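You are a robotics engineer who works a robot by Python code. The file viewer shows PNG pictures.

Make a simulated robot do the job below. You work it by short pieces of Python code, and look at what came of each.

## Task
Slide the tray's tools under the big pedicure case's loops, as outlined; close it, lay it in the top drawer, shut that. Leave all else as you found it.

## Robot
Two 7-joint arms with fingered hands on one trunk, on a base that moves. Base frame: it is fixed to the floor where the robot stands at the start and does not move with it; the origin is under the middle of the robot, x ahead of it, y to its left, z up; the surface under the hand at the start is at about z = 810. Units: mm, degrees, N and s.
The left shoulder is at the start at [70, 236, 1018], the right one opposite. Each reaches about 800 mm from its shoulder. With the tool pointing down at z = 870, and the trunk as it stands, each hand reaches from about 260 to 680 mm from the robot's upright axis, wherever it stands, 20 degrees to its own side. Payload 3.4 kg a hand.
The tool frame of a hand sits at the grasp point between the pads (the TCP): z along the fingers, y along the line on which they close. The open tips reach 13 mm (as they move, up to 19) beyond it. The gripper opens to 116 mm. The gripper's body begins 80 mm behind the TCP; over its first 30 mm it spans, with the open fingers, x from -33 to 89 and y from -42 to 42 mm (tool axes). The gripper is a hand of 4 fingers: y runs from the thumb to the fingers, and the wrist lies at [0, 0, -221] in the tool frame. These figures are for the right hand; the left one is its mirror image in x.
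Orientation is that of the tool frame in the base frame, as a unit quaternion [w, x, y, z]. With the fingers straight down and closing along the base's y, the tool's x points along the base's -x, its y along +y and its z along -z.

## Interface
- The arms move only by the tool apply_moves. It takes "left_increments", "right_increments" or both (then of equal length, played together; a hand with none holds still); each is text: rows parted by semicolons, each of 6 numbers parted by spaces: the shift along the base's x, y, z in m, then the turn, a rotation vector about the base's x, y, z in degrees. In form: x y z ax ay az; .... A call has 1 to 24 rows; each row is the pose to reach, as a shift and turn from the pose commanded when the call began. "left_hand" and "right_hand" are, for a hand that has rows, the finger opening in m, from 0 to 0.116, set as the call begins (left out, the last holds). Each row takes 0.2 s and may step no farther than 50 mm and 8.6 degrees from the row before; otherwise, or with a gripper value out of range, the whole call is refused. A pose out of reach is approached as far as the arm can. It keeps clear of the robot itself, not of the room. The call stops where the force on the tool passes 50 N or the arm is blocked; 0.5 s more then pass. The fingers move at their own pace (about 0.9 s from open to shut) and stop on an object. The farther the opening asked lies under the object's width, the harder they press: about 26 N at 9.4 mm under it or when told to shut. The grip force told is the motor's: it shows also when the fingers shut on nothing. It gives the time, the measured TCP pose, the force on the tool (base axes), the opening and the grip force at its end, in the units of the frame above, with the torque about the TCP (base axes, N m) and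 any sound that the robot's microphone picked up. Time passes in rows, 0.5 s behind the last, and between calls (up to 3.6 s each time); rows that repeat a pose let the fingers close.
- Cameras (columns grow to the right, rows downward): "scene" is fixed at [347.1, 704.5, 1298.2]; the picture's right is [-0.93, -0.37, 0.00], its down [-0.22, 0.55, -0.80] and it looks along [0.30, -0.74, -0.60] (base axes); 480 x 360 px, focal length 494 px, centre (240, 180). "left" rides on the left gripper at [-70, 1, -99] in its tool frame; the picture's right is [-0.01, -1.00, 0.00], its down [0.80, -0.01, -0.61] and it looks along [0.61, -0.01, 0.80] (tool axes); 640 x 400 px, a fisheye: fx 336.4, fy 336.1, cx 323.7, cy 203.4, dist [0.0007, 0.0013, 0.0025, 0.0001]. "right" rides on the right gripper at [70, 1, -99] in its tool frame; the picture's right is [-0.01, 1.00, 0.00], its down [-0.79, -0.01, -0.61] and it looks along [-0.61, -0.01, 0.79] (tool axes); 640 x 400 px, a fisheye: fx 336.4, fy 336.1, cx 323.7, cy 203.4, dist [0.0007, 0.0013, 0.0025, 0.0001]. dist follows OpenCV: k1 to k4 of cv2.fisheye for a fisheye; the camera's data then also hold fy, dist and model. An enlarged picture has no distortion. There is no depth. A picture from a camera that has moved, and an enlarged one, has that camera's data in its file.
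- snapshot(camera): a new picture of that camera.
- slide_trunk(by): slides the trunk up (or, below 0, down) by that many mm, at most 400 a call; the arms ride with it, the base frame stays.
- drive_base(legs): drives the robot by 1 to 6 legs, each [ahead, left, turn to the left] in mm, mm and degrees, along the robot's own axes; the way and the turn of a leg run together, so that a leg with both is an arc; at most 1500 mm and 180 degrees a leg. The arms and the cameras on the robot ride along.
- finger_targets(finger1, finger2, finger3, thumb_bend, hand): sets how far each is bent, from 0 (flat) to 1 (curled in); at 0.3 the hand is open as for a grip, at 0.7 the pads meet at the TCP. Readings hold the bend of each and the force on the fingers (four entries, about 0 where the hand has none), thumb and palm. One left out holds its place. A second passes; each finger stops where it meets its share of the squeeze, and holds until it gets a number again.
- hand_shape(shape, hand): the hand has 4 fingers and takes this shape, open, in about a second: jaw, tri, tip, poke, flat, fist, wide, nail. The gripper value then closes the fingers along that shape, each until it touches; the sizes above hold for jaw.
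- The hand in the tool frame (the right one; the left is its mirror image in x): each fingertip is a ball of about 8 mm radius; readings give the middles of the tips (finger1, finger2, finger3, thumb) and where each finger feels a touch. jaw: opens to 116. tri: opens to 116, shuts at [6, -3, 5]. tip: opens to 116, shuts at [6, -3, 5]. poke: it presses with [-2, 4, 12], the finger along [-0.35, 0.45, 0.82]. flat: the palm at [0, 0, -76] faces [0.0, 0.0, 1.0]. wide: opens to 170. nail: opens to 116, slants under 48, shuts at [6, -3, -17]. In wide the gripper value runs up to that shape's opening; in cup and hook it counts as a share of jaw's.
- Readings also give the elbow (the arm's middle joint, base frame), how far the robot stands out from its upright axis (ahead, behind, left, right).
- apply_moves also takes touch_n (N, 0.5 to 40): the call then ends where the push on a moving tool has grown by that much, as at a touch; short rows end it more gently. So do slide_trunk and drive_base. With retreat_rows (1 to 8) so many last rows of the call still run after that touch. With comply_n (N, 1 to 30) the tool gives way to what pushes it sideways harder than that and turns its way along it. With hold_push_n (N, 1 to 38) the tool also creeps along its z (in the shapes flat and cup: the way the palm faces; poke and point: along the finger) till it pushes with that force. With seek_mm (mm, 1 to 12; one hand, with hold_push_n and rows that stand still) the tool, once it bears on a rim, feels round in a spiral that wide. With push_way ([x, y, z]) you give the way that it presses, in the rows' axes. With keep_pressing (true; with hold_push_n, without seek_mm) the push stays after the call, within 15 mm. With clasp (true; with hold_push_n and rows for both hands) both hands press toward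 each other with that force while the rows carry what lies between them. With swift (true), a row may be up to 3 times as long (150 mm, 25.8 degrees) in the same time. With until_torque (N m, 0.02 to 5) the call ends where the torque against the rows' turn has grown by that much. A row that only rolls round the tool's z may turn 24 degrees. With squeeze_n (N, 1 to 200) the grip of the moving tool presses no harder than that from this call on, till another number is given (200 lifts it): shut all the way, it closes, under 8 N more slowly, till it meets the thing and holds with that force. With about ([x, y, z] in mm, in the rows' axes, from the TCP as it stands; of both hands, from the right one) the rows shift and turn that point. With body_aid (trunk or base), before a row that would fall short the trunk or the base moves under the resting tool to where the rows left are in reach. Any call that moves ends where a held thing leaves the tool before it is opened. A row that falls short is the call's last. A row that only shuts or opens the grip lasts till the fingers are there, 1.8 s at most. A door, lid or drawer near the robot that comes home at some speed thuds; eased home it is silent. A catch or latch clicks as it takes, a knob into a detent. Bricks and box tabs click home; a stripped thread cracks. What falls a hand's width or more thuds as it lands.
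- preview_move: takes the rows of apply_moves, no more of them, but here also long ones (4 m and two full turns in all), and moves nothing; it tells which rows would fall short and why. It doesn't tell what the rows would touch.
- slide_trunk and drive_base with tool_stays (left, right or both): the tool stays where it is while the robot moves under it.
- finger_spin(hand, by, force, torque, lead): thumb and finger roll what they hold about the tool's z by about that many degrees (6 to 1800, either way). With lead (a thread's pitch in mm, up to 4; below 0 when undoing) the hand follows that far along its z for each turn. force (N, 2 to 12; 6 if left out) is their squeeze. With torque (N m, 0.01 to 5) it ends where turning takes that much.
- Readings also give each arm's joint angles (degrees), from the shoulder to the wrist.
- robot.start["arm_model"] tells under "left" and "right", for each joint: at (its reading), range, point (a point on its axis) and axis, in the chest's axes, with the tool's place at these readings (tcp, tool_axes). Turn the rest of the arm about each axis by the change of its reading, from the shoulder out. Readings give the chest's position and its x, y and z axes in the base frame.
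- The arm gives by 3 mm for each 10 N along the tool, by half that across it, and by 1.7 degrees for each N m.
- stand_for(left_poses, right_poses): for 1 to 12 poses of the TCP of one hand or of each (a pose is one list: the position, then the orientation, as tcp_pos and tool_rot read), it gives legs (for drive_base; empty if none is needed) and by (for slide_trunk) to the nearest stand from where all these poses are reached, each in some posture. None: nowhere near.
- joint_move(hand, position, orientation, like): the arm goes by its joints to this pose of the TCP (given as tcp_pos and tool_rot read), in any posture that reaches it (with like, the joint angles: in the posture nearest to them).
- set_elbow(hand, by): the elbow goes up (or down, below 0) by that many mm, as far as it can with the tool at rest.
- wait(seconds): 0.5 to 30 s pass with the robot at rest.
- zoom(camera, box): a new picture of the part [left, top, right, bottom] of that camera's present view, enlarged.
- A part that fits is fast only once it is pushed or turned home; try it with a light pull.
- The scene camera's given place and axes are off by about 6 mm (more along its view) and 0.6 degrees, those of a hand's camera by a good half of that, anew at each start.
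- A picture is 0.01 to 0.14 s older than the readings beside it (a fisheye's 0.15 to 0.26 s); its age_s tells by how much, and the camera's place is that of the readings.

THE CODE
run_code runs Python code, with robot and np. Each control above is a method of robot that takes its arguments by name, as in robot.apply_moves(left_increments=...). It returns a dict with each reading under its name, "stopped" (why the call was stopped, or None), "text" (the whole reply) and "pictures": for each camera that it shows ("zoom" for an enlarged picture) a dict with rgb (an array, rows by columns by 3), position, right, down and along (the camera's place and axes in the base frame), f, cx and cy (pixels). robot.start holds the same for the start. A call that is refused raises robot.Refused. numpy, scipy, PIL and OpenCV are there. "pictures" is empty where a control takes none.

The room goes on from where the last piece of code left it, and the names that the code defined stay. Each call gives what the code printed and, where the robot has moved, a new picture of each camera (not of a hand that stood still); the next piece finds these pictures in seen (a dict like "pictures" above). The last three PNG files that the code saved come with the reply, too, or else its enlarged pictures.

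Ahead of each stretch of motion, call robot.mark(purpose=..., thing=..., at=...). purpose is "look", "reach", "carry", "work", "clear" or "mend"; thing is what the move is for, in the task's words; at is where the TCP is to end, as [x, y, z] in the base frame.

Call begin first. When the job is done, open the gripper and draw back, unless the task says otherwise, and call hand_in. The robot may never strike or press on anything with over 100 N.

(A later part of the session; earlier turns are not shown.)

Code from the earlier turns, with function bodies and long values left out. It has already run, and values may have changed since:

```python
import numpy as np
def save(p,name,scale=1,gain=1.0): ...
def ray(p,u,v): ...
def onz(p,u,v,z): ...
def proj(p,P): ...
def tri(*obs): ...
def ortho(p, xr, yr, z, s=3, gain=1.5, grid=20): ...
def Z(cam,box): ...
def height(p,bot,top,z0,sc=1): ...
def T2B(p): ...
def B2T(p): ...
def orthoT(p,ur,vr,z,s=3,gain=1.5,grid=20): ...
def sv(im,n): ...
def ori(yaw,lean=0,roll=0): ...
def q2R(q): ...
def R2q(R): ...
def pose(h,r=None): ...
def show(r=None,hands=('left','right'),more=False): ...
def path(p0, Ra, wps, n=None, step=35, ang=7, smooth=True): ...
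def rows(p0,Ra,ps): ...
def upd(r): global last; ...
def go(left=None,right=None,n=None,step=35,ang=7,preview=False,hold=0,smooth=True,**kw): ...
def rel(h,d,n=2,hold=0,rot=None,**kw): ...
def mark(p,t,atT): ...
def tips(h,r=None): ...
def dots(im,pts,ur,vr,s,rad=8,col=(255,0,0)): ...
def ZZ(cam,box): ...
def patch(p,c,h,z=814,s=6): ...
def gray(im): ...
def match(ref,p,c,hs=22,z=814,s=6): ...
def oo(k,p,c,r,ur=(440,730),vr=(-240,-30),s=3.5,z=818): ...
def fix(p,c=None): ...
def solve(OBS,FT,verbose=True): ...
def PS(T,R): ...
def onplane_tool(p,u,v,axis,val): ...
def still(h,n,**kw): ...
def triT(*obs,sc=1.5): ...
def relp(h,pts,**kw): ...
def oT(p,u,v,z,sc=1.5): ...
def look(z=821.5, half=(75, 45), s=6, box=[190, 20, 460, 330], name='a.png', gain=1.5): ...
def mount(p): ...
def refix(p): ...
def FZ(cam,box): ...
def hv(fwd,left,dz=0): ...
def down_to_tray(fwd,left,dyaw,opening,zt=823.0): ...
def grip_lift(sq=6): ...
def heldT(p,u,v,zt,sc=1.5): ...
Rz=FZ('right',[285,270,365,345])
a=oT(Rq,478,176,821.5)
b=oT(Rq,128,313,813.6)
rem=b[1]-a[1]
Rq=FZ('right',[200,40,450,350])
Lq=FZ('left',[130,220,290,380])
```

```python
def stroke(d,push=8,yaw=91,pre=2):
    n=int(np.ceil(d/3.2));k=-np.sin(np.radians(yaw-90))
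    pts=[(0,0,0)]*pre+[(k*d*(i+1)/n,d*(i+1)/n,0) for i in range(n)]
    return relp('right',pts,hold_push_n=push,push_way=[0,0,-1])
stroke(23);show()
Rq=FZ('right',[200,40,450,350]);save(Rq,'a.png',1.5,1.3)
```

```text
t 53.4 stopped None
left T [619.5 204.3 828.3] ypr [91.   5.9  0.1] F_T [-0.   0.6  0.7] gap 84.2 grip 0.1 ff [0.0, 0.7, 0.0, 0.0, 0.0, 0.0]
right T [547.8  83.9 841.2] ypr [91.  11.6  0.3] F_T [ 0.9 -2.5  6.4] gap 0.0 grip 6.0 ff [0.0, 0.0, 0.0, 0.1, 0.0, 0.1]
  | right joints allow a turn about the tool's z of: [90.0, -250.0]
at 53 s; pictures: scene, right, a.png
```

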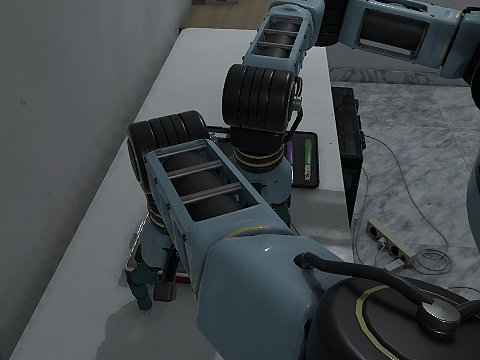

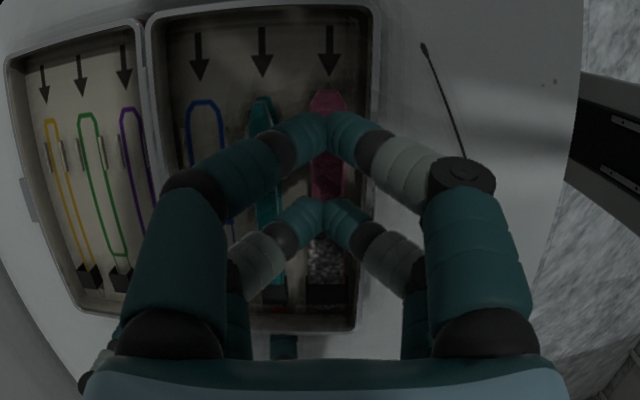

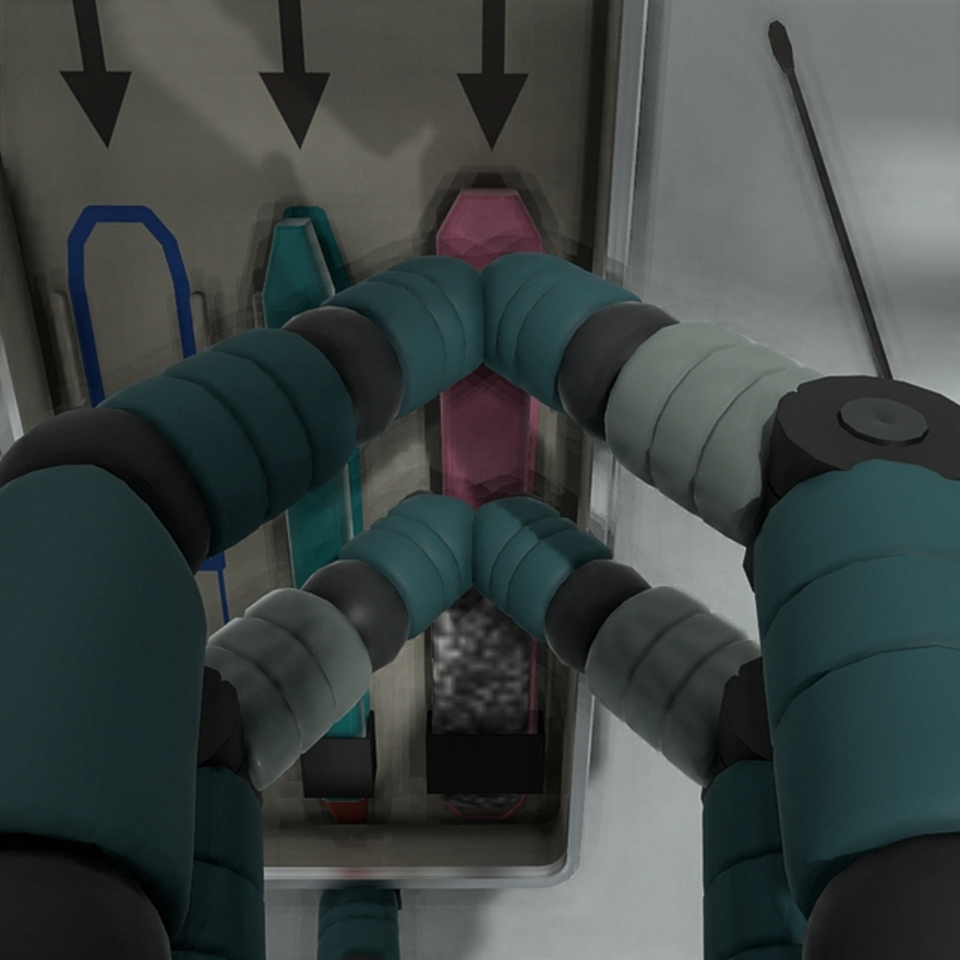

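```python
stroke(3.2,pre=0);show(hands=('right',))
Rq=FZ('right',[200,40,450,350]);save(Rq,'b.png',1.2,1.3)
mark('clear','pink file',(548,86,853))
rel('right',(0,-1,12),n=1)
mark('reach','blue buffer',(600,-173.5,846))
go(right=[((553,60,874),ori(82,-9)),((596,-155,870),ori(5)),((600,-173.8,846),ori(-1.7))],right_hand=0.021);show(hands=('right',))
Rp=look()
```

```text
t 54.1 stopped None
right T [547.2  86.7 841.6] ypr [91.  11.4  0.2] F_T [-0.  -1.3  9.5] gap 0.0 grip 6.4 ff [0.0, 17.6, 0.1, 0.0, 0.0, 0.0]
  | right joints allow a turn about the tool's z of: [90.0, -250.0]
t 58.7 stopped None
right T [ 600.5 -174.1  846.6] ypr [-1.9 -0.3 -0.2] F_T [-1.   0.3  0.2] gap 22.8 grip 0.0 ff [0.1, 0.0, 0.0, 0.0, 0.0, 0.0]
  | right joints allow a turn about the tool's z of: [40.0, -300.0]
at 59 s; pictures: scene, right, b.png, a.png
```

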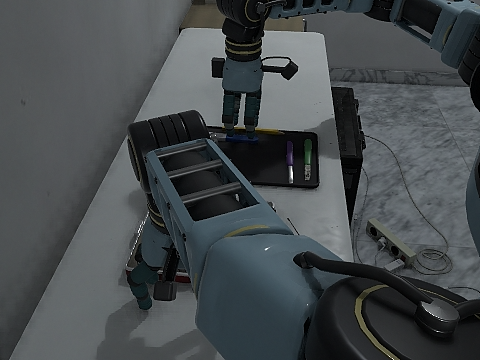

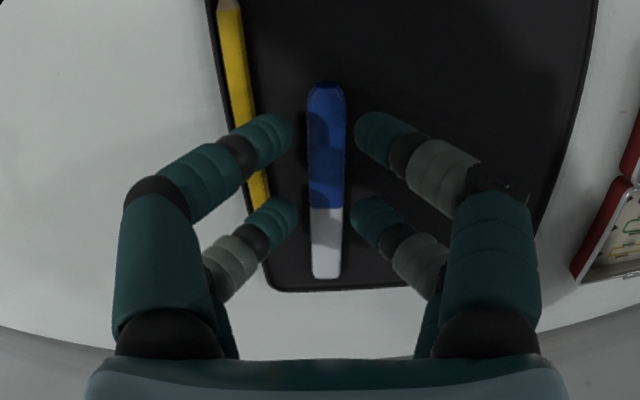

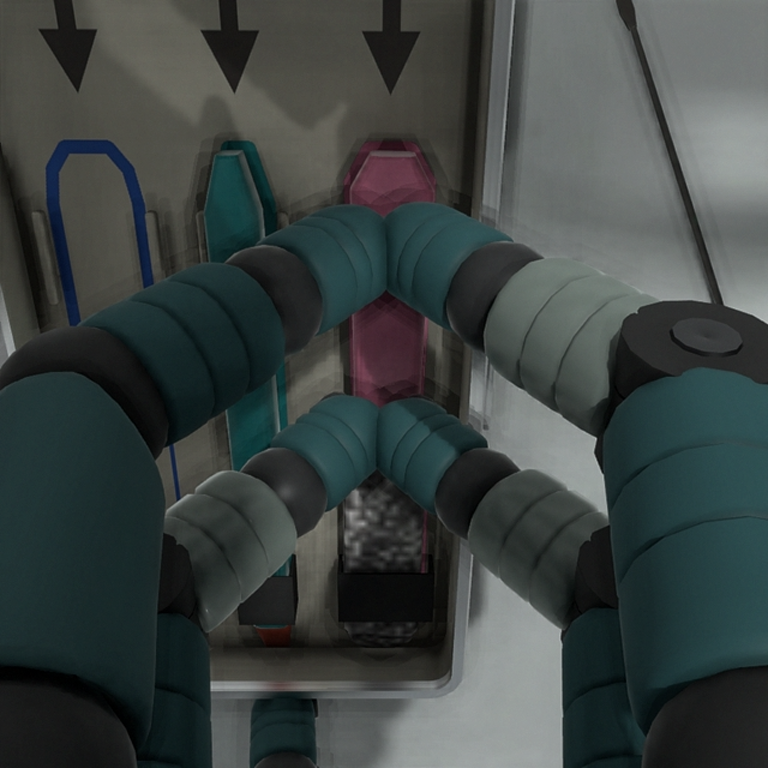

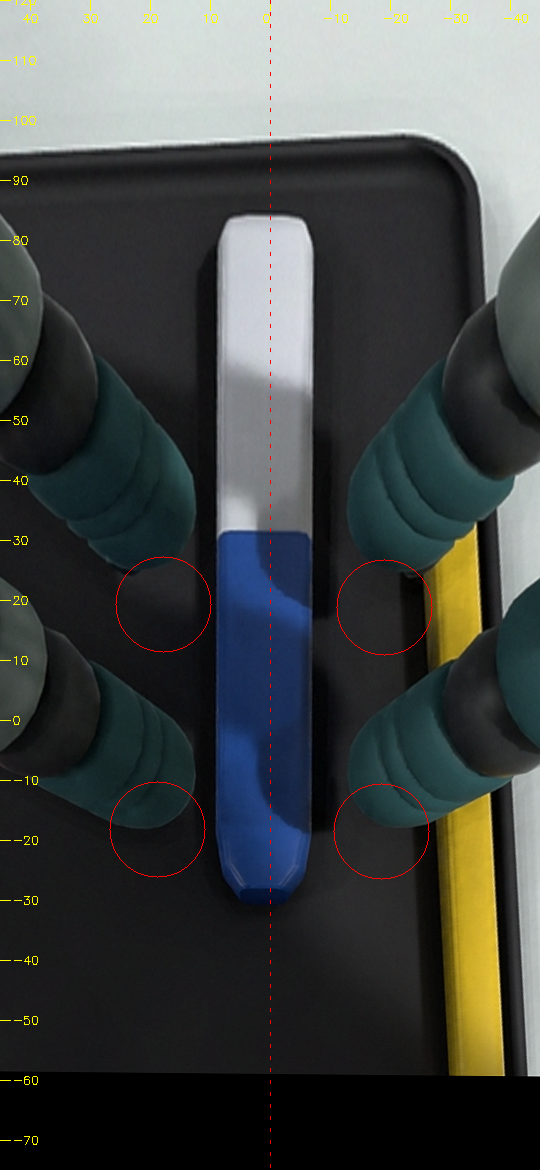

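```python
mark('reach','blue buffer',(603.5,-172.5,828))
down_to_tray(3,1.6,0,0.021);show(hands=('right',))
Rp=look()
```

```text
t 61.0 stopped stopped in row 9 (right hand): the force on the tool changed by as much as was asked; the commanded pose now lies on the row's line, as far along as the tool got
right T [ 603.7 -173.5  829.1] ypr [-1.8  0.   0. ] F_T [0.1 0.8 1.6] gap 22.6 grip 0.0 ff [0.0, 0.8, 0.0, 0.0, 0.1, 0.0]
  | right joints allow a turn about the tool's z of: [40.0, -300.0]
  | stopped in row 9 (right hand): the force on the tool changed by as much as was asked; the commanded pose now lies on the row's line, as far along as the tool got
at 61 s; pictures: scene, right, a.png
```

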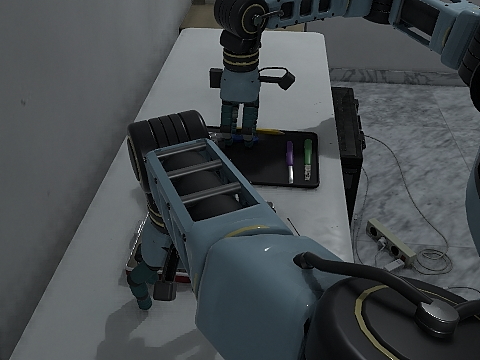

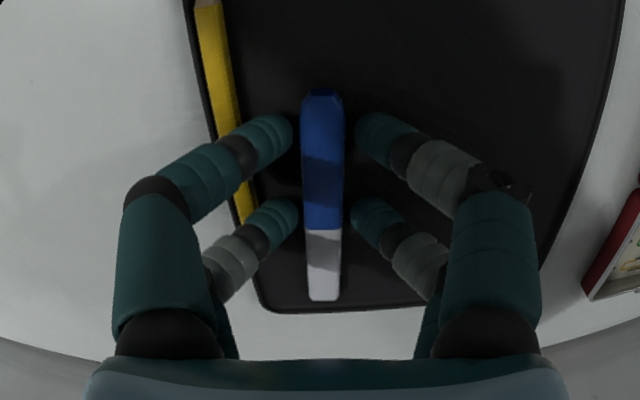

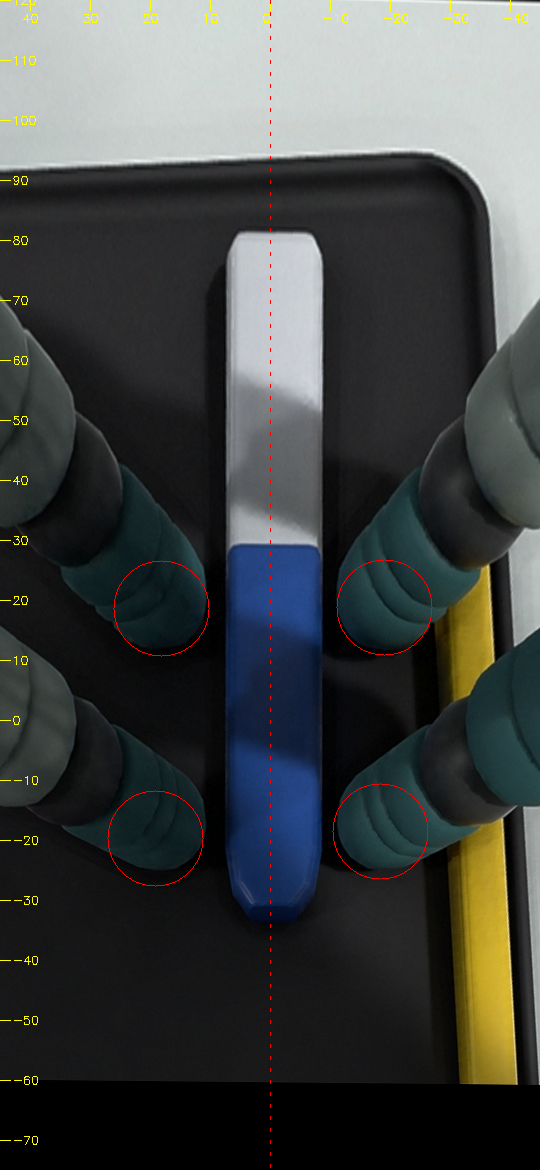

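```python
mark('carry','blue buffer',(600,59,857))
ok=grip_lift()
if ok:
    go(right=[((603,-155,872),ori(6,-1)),((600.5,30,874),ori(82,-10)),((600.2,59,857),ori(91,-12))]);show(hands=('right',))
Rq=FZ('right',[200,40,450,350]);save(Rq,'a.png',1.5,1.3)
Lq=FZ('left',[200,220,360,380]);save(Lq,'c.png',1.5,1.5)
```

```text
t 63.1 stopped None
right T [ 603.3 -173.1  829. ] ypr [-1.8  0.  -0.1] F_T [ 1.4 -0.5  2.8] gap 14.3 grip 5.9 ff [4.8, 4.8, 4.9, 0.0, 5.2, 0.0]
  | right joints allow a turn about the tool's z of: [40.0, -300.0]
t 64.3 stopped stopped in row 2 (right hand): the held thing left the tool; the commanded pose is now the measured one
right T [ 603.8 -173.   841.8] ypr [-1.8  0.  -0.1] F_T [-0.1  0.4 -0.3] gap 0.0 grip 3.1 ff [0.0, 0.1, 0.1, 0.0, 0.0, 0.0]
  | right joints allow a turn about the tool's z of: [40.0, -300.0]
  | stopped in row 2 (right hand): the held thing left the tool; the commanded pose is now the measured one
at 64 s; pictures: scene, right, a.png, c.png
```

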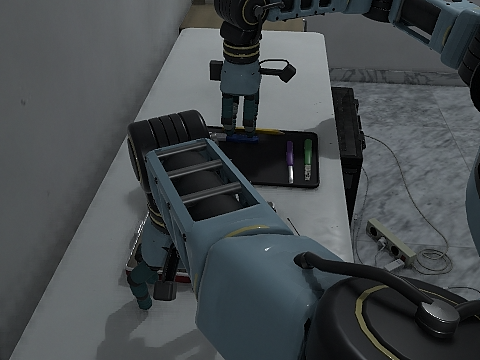

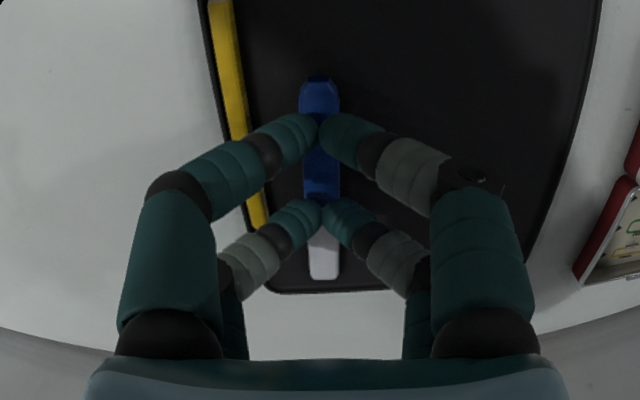

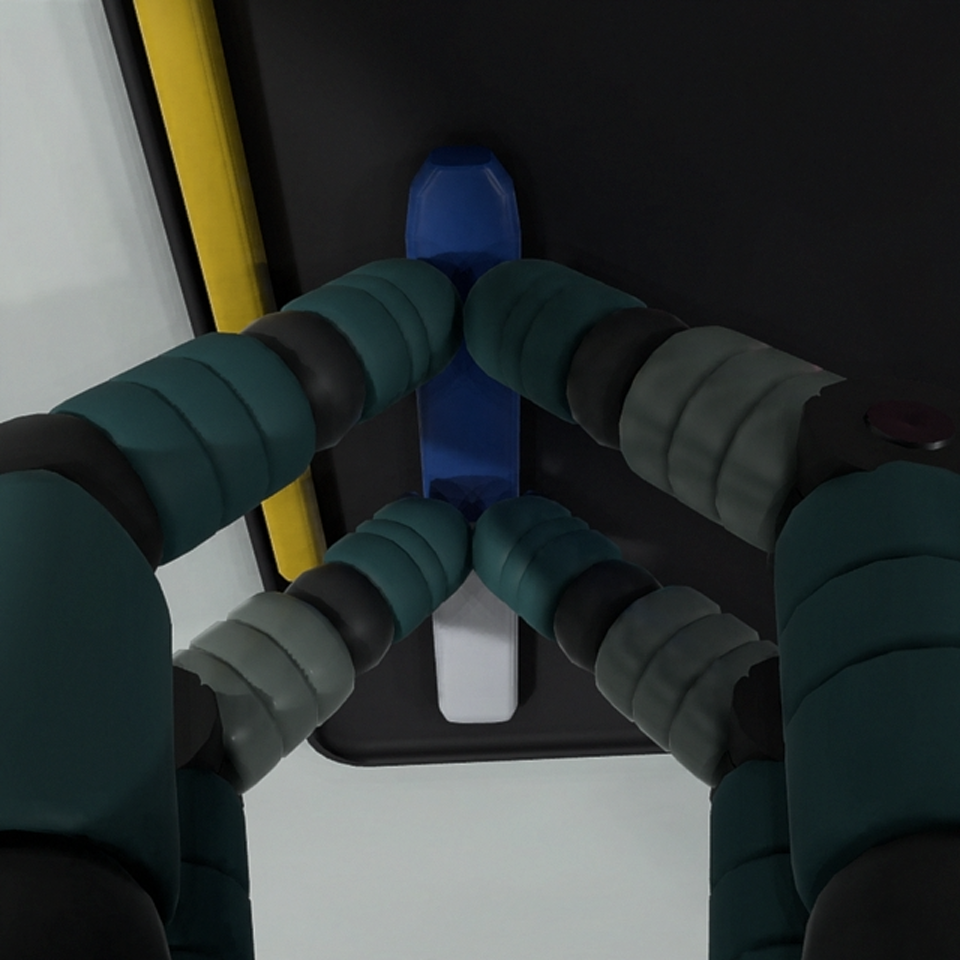

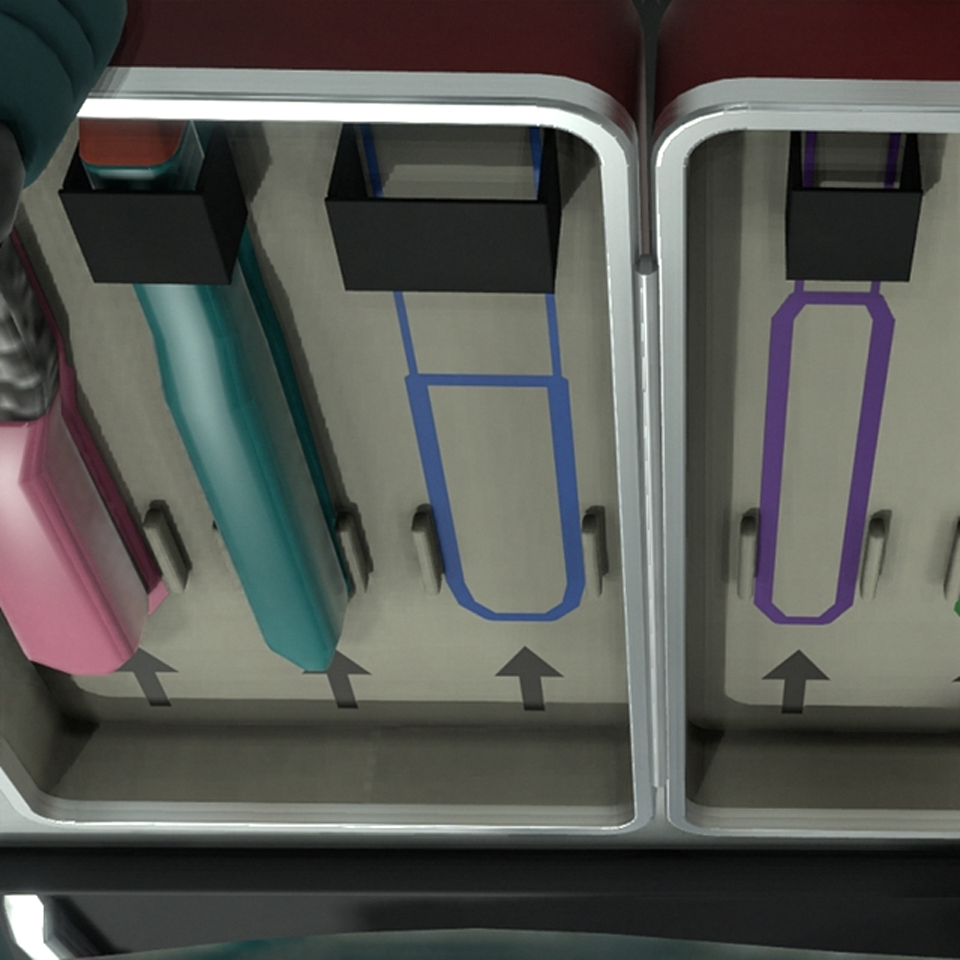

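```python
mark('mend','blue buffer',(604,-151,838))
rel('right',(0,-1,-10),n=4,touch_n=2.0);show(hands=('right',))
relp('right',[(0,0,0)]+[(0,22*(i+1)/5,0) for i in range(5)],hold_push_n=3);show(hands=('right',))
rel('right',(0,0,16),n=2)
upd(robot.hand_shape(shape='nail',hand='right'));show(hands=('right',),more=True)
Rp=look()
```

```text
t 65.7 stopped stopped in row 4 (right hand): the force on the tool changed by as much as was asked; the commanded pose now lies on the row's line, as far along as the tool got
right T [ 602.2 -173.5  837. ] ypr [-1.8  0.  -0.1] F_T [ 0.4 -0.   0.8] gap 0.0 grip 6.3 ff [0.1, 0.0, 0.0, 0.1, 0.0, 0.0]
  | right joints allow a turn about the tool's z of: [40.0, -300.0]
  | stopped in row 4 (right hand): the force on the tool changed by as much as was asked; the commanded pose now lies on the row's line, as far along as the tool got
t 67.3 stopped None
right T [ 604.5 -152.5  837.7] ypr [-1.9 -0.1 -0.2] F_T [ 1.  -0.4  2.4] gap 0.0 grip 4.7 ff [0.0, 0.0, 0.0, 0.1, 0.1, 0.0]
  | right joints allow a turn about the tool's z of: [30.0, -310.0]
t 69.2 stopped None
right T [ 602.9 -153.   851.8] ypr [-1.8  0.  -0.1] F_T [0.3 0.3 0. ] gap 112.9 grip 0.0 ff [0.0, 0.0, 0.0, 0.0, 0.1, 0.0]
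   tips [[19.2, 59.2, 5.9], [-18.6, 60.2, 6.4], [-18.8, -60.7, 5.1], [19.2, -63.4, 5.4]] j [99.9, 62.6, -92.4, 107.5, -83.9, 94.7, 137.0] elbow [ 368. -343. 1047.] tq [0.0, 0.0, 0.0]
at 69 s; pictures: scene, right, a.png
```

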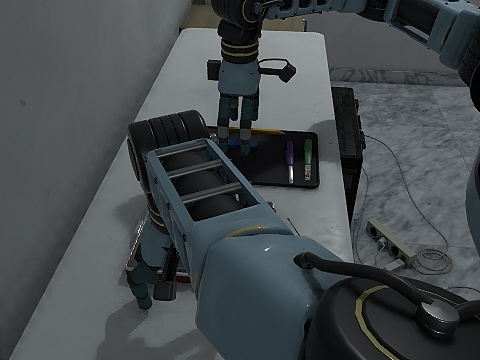

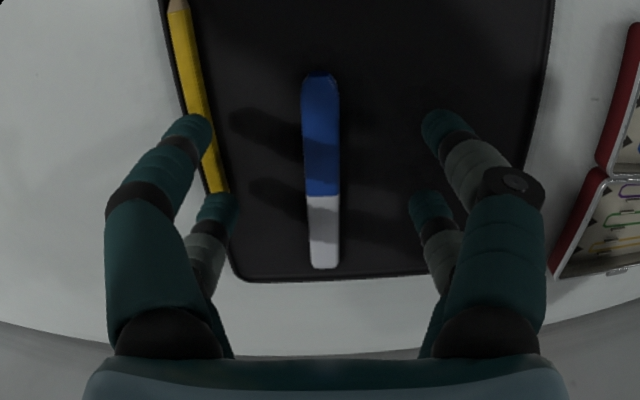

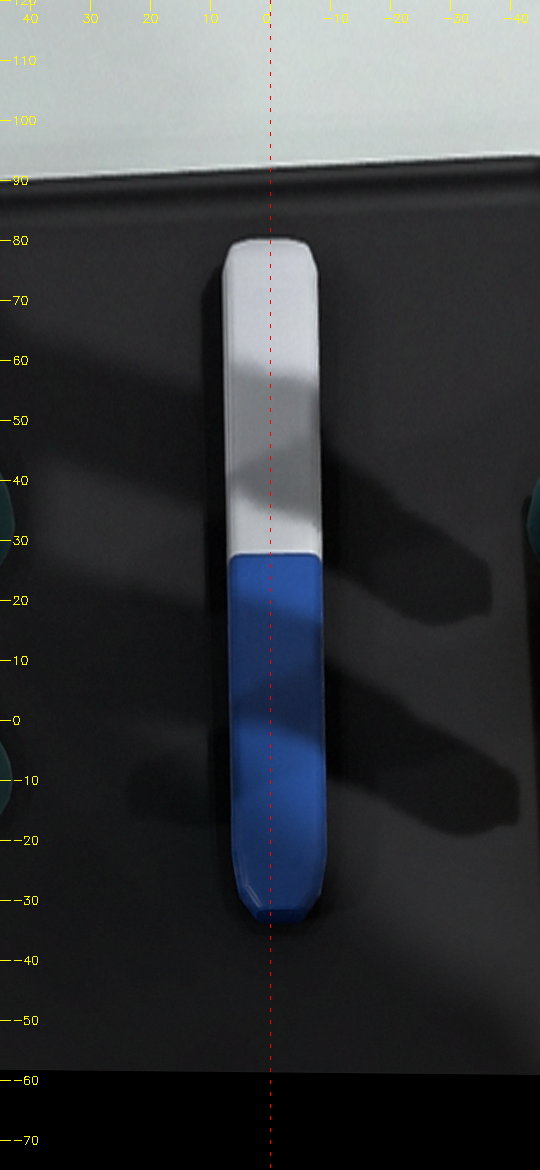

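```python
mark('reach','blue buffer',(602,-154,808))
d=hv(-1,-1.0)
relp('right',[(0,0,0),(d[0]*.3,d[1]*.3,-3,0,0,0.2),(d[0]*.6,d[1]*.6,-8,0,0,0.5),(d[0],d[1],-14,0,0,0.8),(d[0],d[1],-18,0,0,0.8)],right_hand=0.026);show(hands=('right',),more=True)
Rp=look()
S5=FZ('scene',[195,110,275,170]);save(S5,'b.png',2,1.8)
```

```text
t 72.4 stopped None
right T [ 601.8 -151.7  835.1] ypr [-1.3  0.1  0. ] F_T [0.  1.3 0.4] gap 26.5 grip 0.0 ff [0.1, 0.0, 0.0, 0.1, 0.1, 0.0]
   tips [[18.7, 21.2, -18.0], [-19.1, 20.4, -18.0], [-19.0, -21.8, -18.1], [18.4, -21.3, -18.3]] j [98.0, 63.0, -93.2, 108.3, -85.5, 92.5, 136.6] elbow [ 365. -347. 1041.] tq [0.02, 0.01, -0.01]
  | right joints allow a turn about the tool's z of: [30.0, -300.0]
at 72 s; pictures: scene, right, a.png, b.png
```

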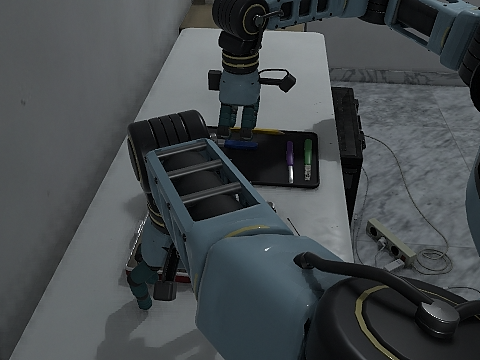

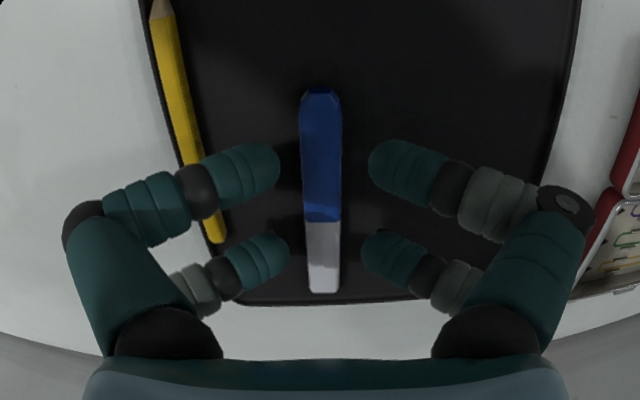

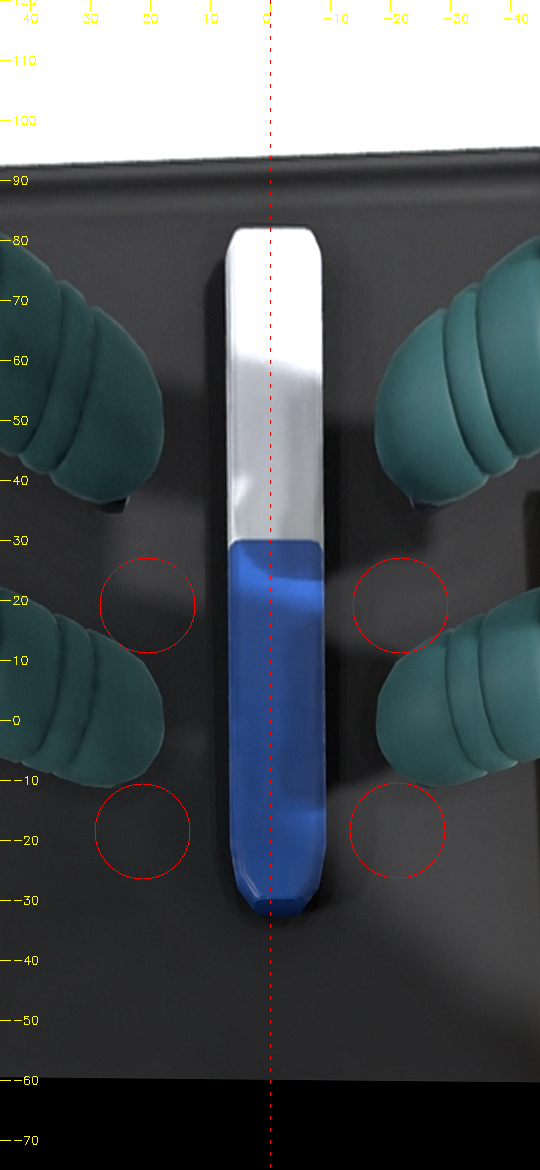

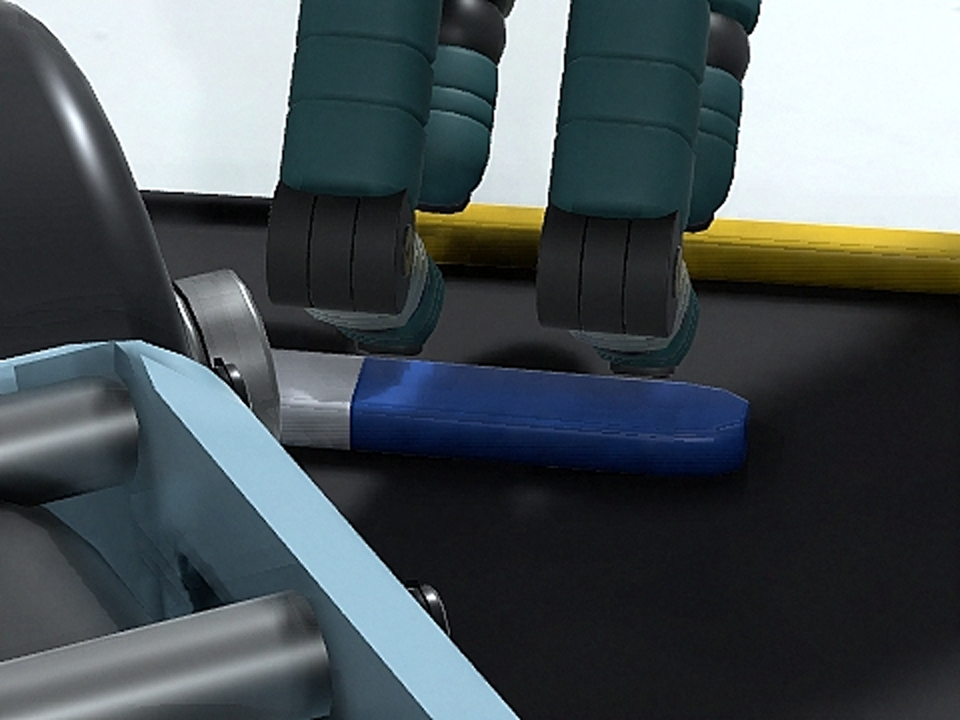

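```python
d=hv(1,-0.8);rel('right',(d[0],d[1],-20),n=2)
rel('right',(0,0,-16),n=6,touch_n=2.0);show(hands=('right',));print(tips('right'))
Rp=look(name='b.png')
mark('carry','blue buffer',(600,59,835))
ok=grip_lift(5);print(ok);show(hands=('right',),more=True)
Rq=FZ('right',[200,60,450,370]);save(Rq,'a.png',1.5,1.3)
S5=FZ('scene',[195,110,275,170]);save(S5,'c.png',2,1.8)
```

```text
t 74.8 stopped stopped in row 5 (right hand): the force on the tool changed by as much as was asked; the commanded pose now lies on the row's line, as far along as the tool got
right T [ 602.5 -152.1  805.9] ypr [-1.3  0.   0. ] F_T [ 0.5  0.3 -1.6] gap 26.5 grip 0.1 ff [0.0, 0.1, 0.1, 0.0, 0.0, 0.0]
  | right joints allow a turn about the tool's z of: [30.0, -300.0]
  | stopped in row 5 (right hand): the force on the tool changed by as much as was asked; the commanded pose now lies on the row's line, as far along as the tool got
[[ 584.29 -130.49  823.9 ]
 [ 622.06 -132.14  823.9 ]
 [ 621.01 -174.32  824.  ]
 [ 583.63 -172.98  824.2 ]]
t 76.9 stopped None
right T [ 602.4 -151.7  805.4] ypr [-1.3  0.   0. ] F_T [-0.9 -1.1  2.4] gap 13.3 grip 4.3 ff [3.4, 3.5, 3.9, 0.0, 4.0, 0.0]
  | right joints allow a turn about the tool's z of: [30.0, -300.0]
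t 77.9 stopped None
right T [ 603.5 -151.   819.3] ypr [-1.3  0.1  0. ] F_T [-0.2 -0.5  0.6] gap 13.3 grip 4.9 ff [3.1, 3.1, 3.1, 0.1, 3.0, 0.0]
  | right joints allow a turn about the tool's z of: [30.0, -300.0]
True
t 77.9 stopped None
right T [ 603.5 -151.   819.3] ypr [-1.3  0.1  0. ] F_T [-0.2 -0.5  0.6] gap 13.3 grip 4.9 ff [3.1, 3.1, 3.1, 0.1, 3.0, 0.0]
   tips [[19.0, 13.9, -17.9], [-20.0, 14.2, -17.2], [-18.6, -13.8, -18.8], [18.8, -14.3, -17.9]] j [96.0, 63.0, -93.3, 108.2, -86.9, 91.0, 136.6] elbow [ 364. -347. 1036.] tq [0.01, 0.01, 0.01]
  | right joints allow a turn about the tool's z of: [30.0, -300.0]
at 78 s; pictures: scene, right, b.png, a.png, c.png
```

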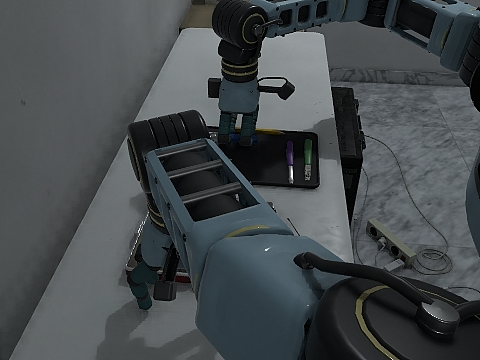

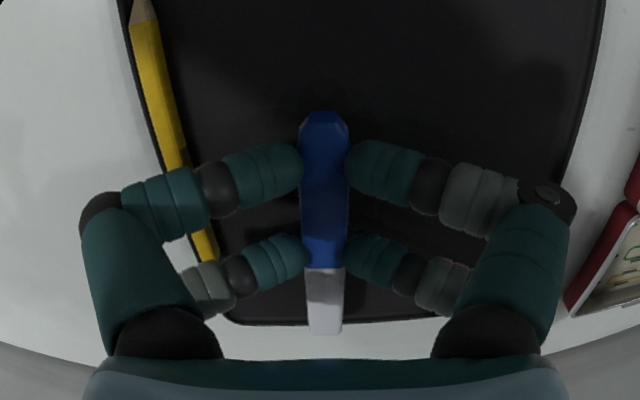

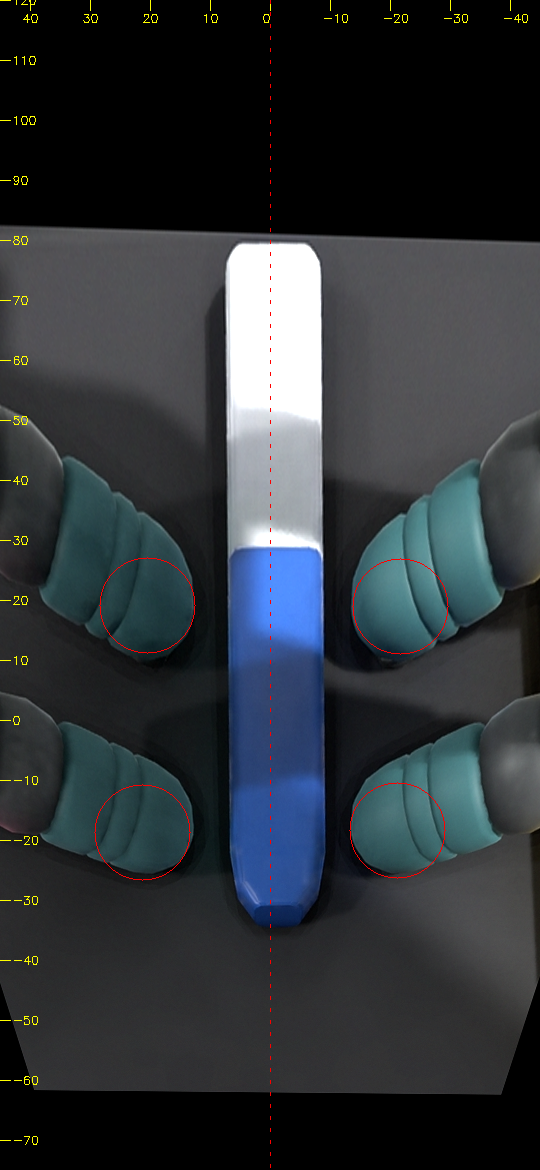

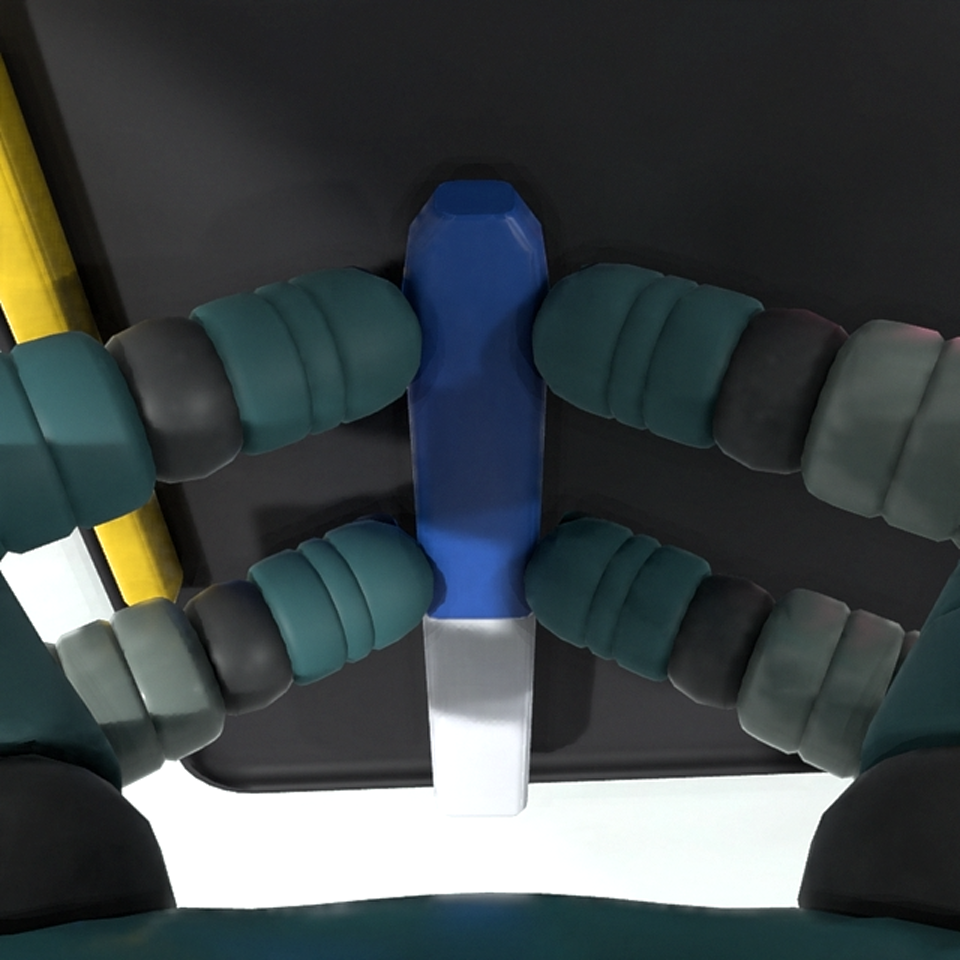

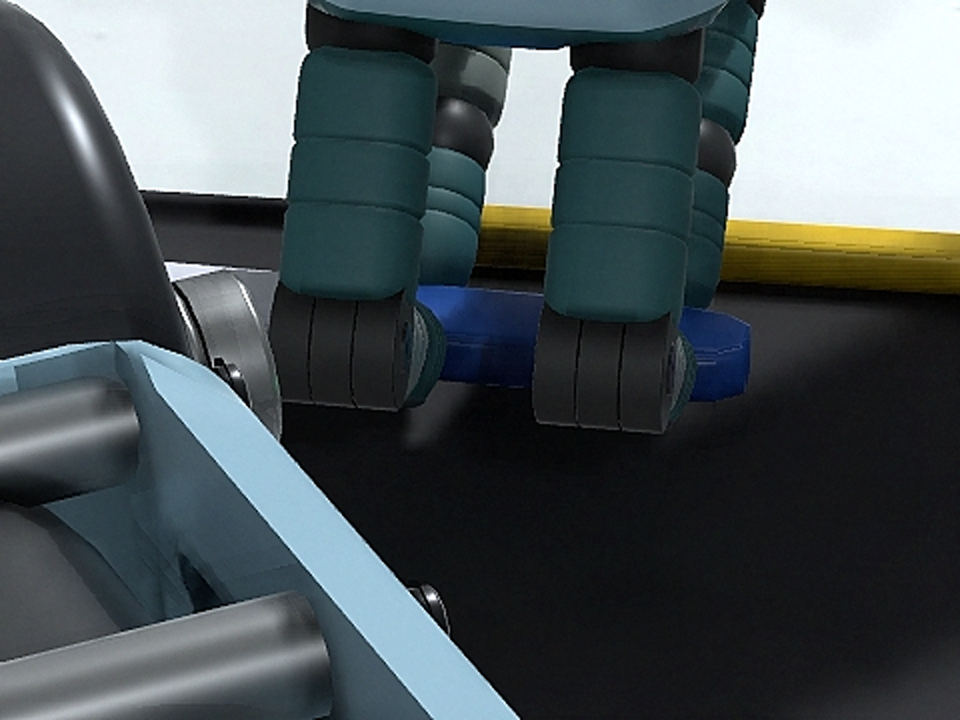

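```python
mark('carry','blue buffer',(600,54.5,836))
go(right=[((603,-135,848),ori(6,-1)),((600.5,25,851),ori(82,-10)),((600.2,54.5,836),ori(91,-12))]);show(hands=('right',))
Rq=FZ('right',[200,60,450,370]);save(Rq,'a.png',1.5,1.3)
Lq=FZ('left',[200,220,360,380]);save(Lq,'c.png',1.5,1.5)
```

```text
t 81.5 stopped None
right T [600.1  53.  837.1] ypr [91.2 11.7 -0.1] F_T [0.8 0.8 0.1] gap 12.2 grip 4.7 ff [0.0, 0.1, 0.0, 0.0, 0.1, 0.0]
  | right joints allow a turn about the tool's z of: [100.0, -240.0]
at 82 s; pictures: scene, right, a.png, c.png
```

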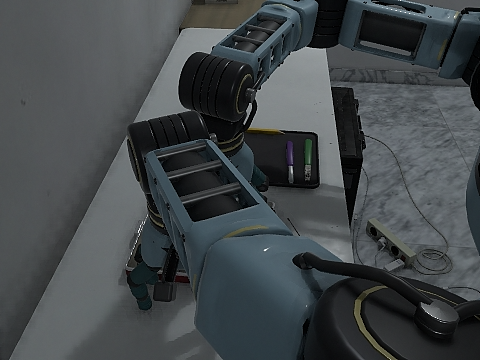

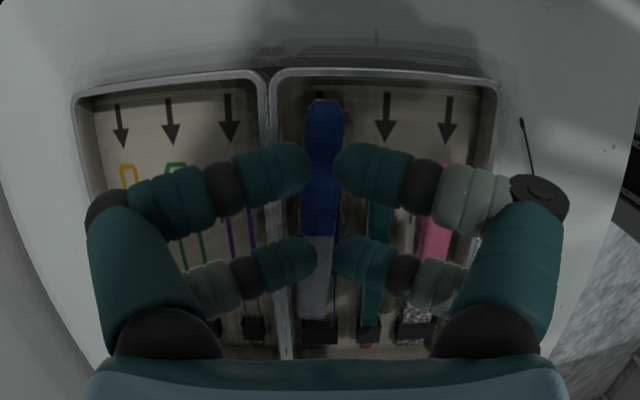

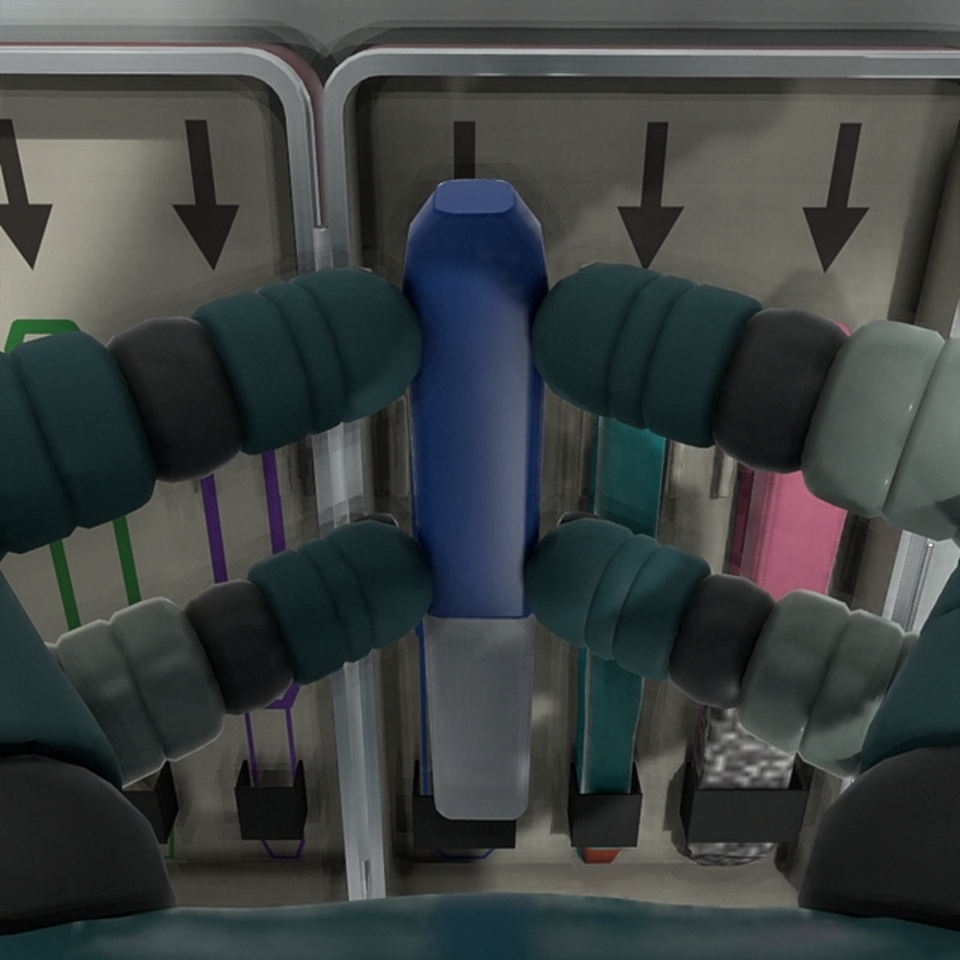

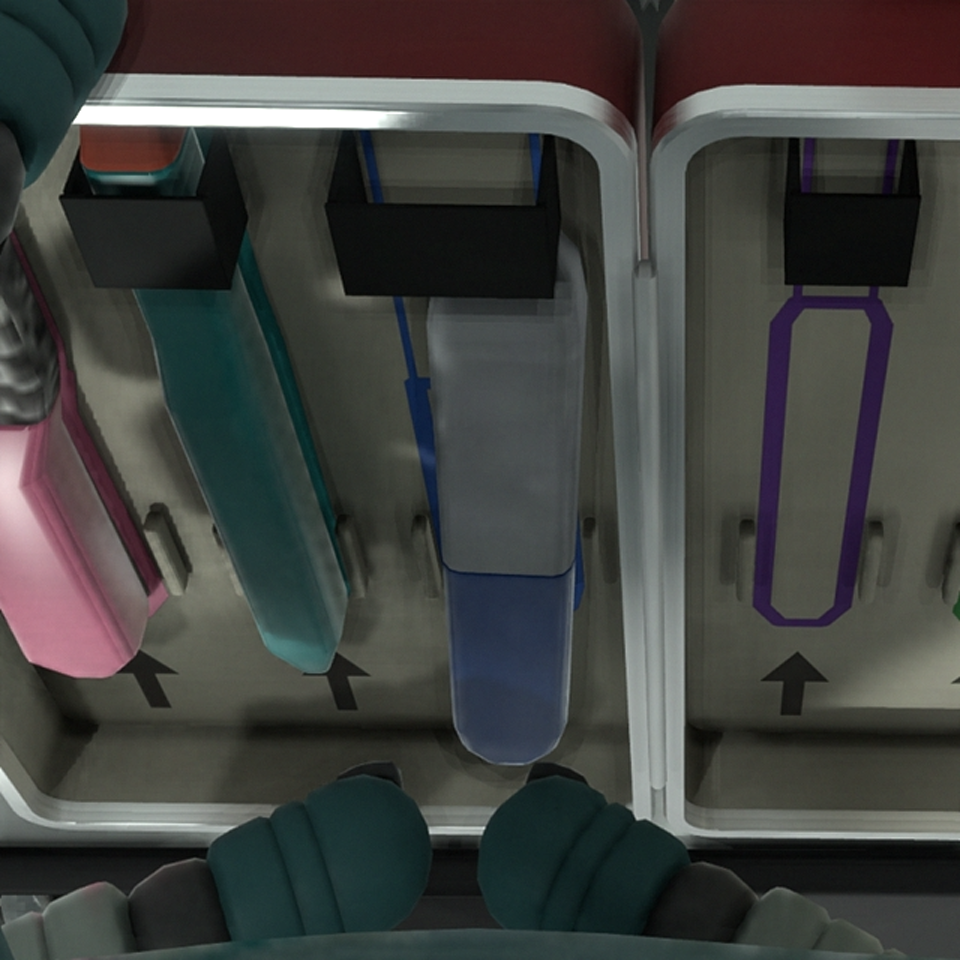

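```python
r=upd(robot.wait(seconds=0.5));show(hands=('right',),more=True)
Rq=FZ('right',[200,60,450,370]);save(Rq,'a.png',1.5,1.5)
Rz=FZ('right',[280,280,360,355]);save(Rz,'b.png',1.2,2.2)
Lq=FZ('left',[200,220,360,380]);save(Lq,'c.png',1.5,1.5)
```

```text
t 82.5 stopped None
right T [600.   53.3 837.6] ypr [91.2 11.7 -0.2] F_T [-0.4  0.6 -0.2] gap 0.3 grip 5.0 ff [0.0, 0.1, 0.0, 0.0, 0.0, 0.0]
   tips [[19.1, 5.5, -17.5], [-20.0, 6.5, -17.8], [-19.8, -6.9, -18.0], [19.0, -6.6, -17.7]] j [96.9, 20.6, -92.5, 94.3, -87.3, 100.5, 72.3] elbow [ 483. -187. 1054.] tq [-0.01, 0.0, 0.0]
at 82 s; pictures: scene, right, a.png, b.png, c.png
```

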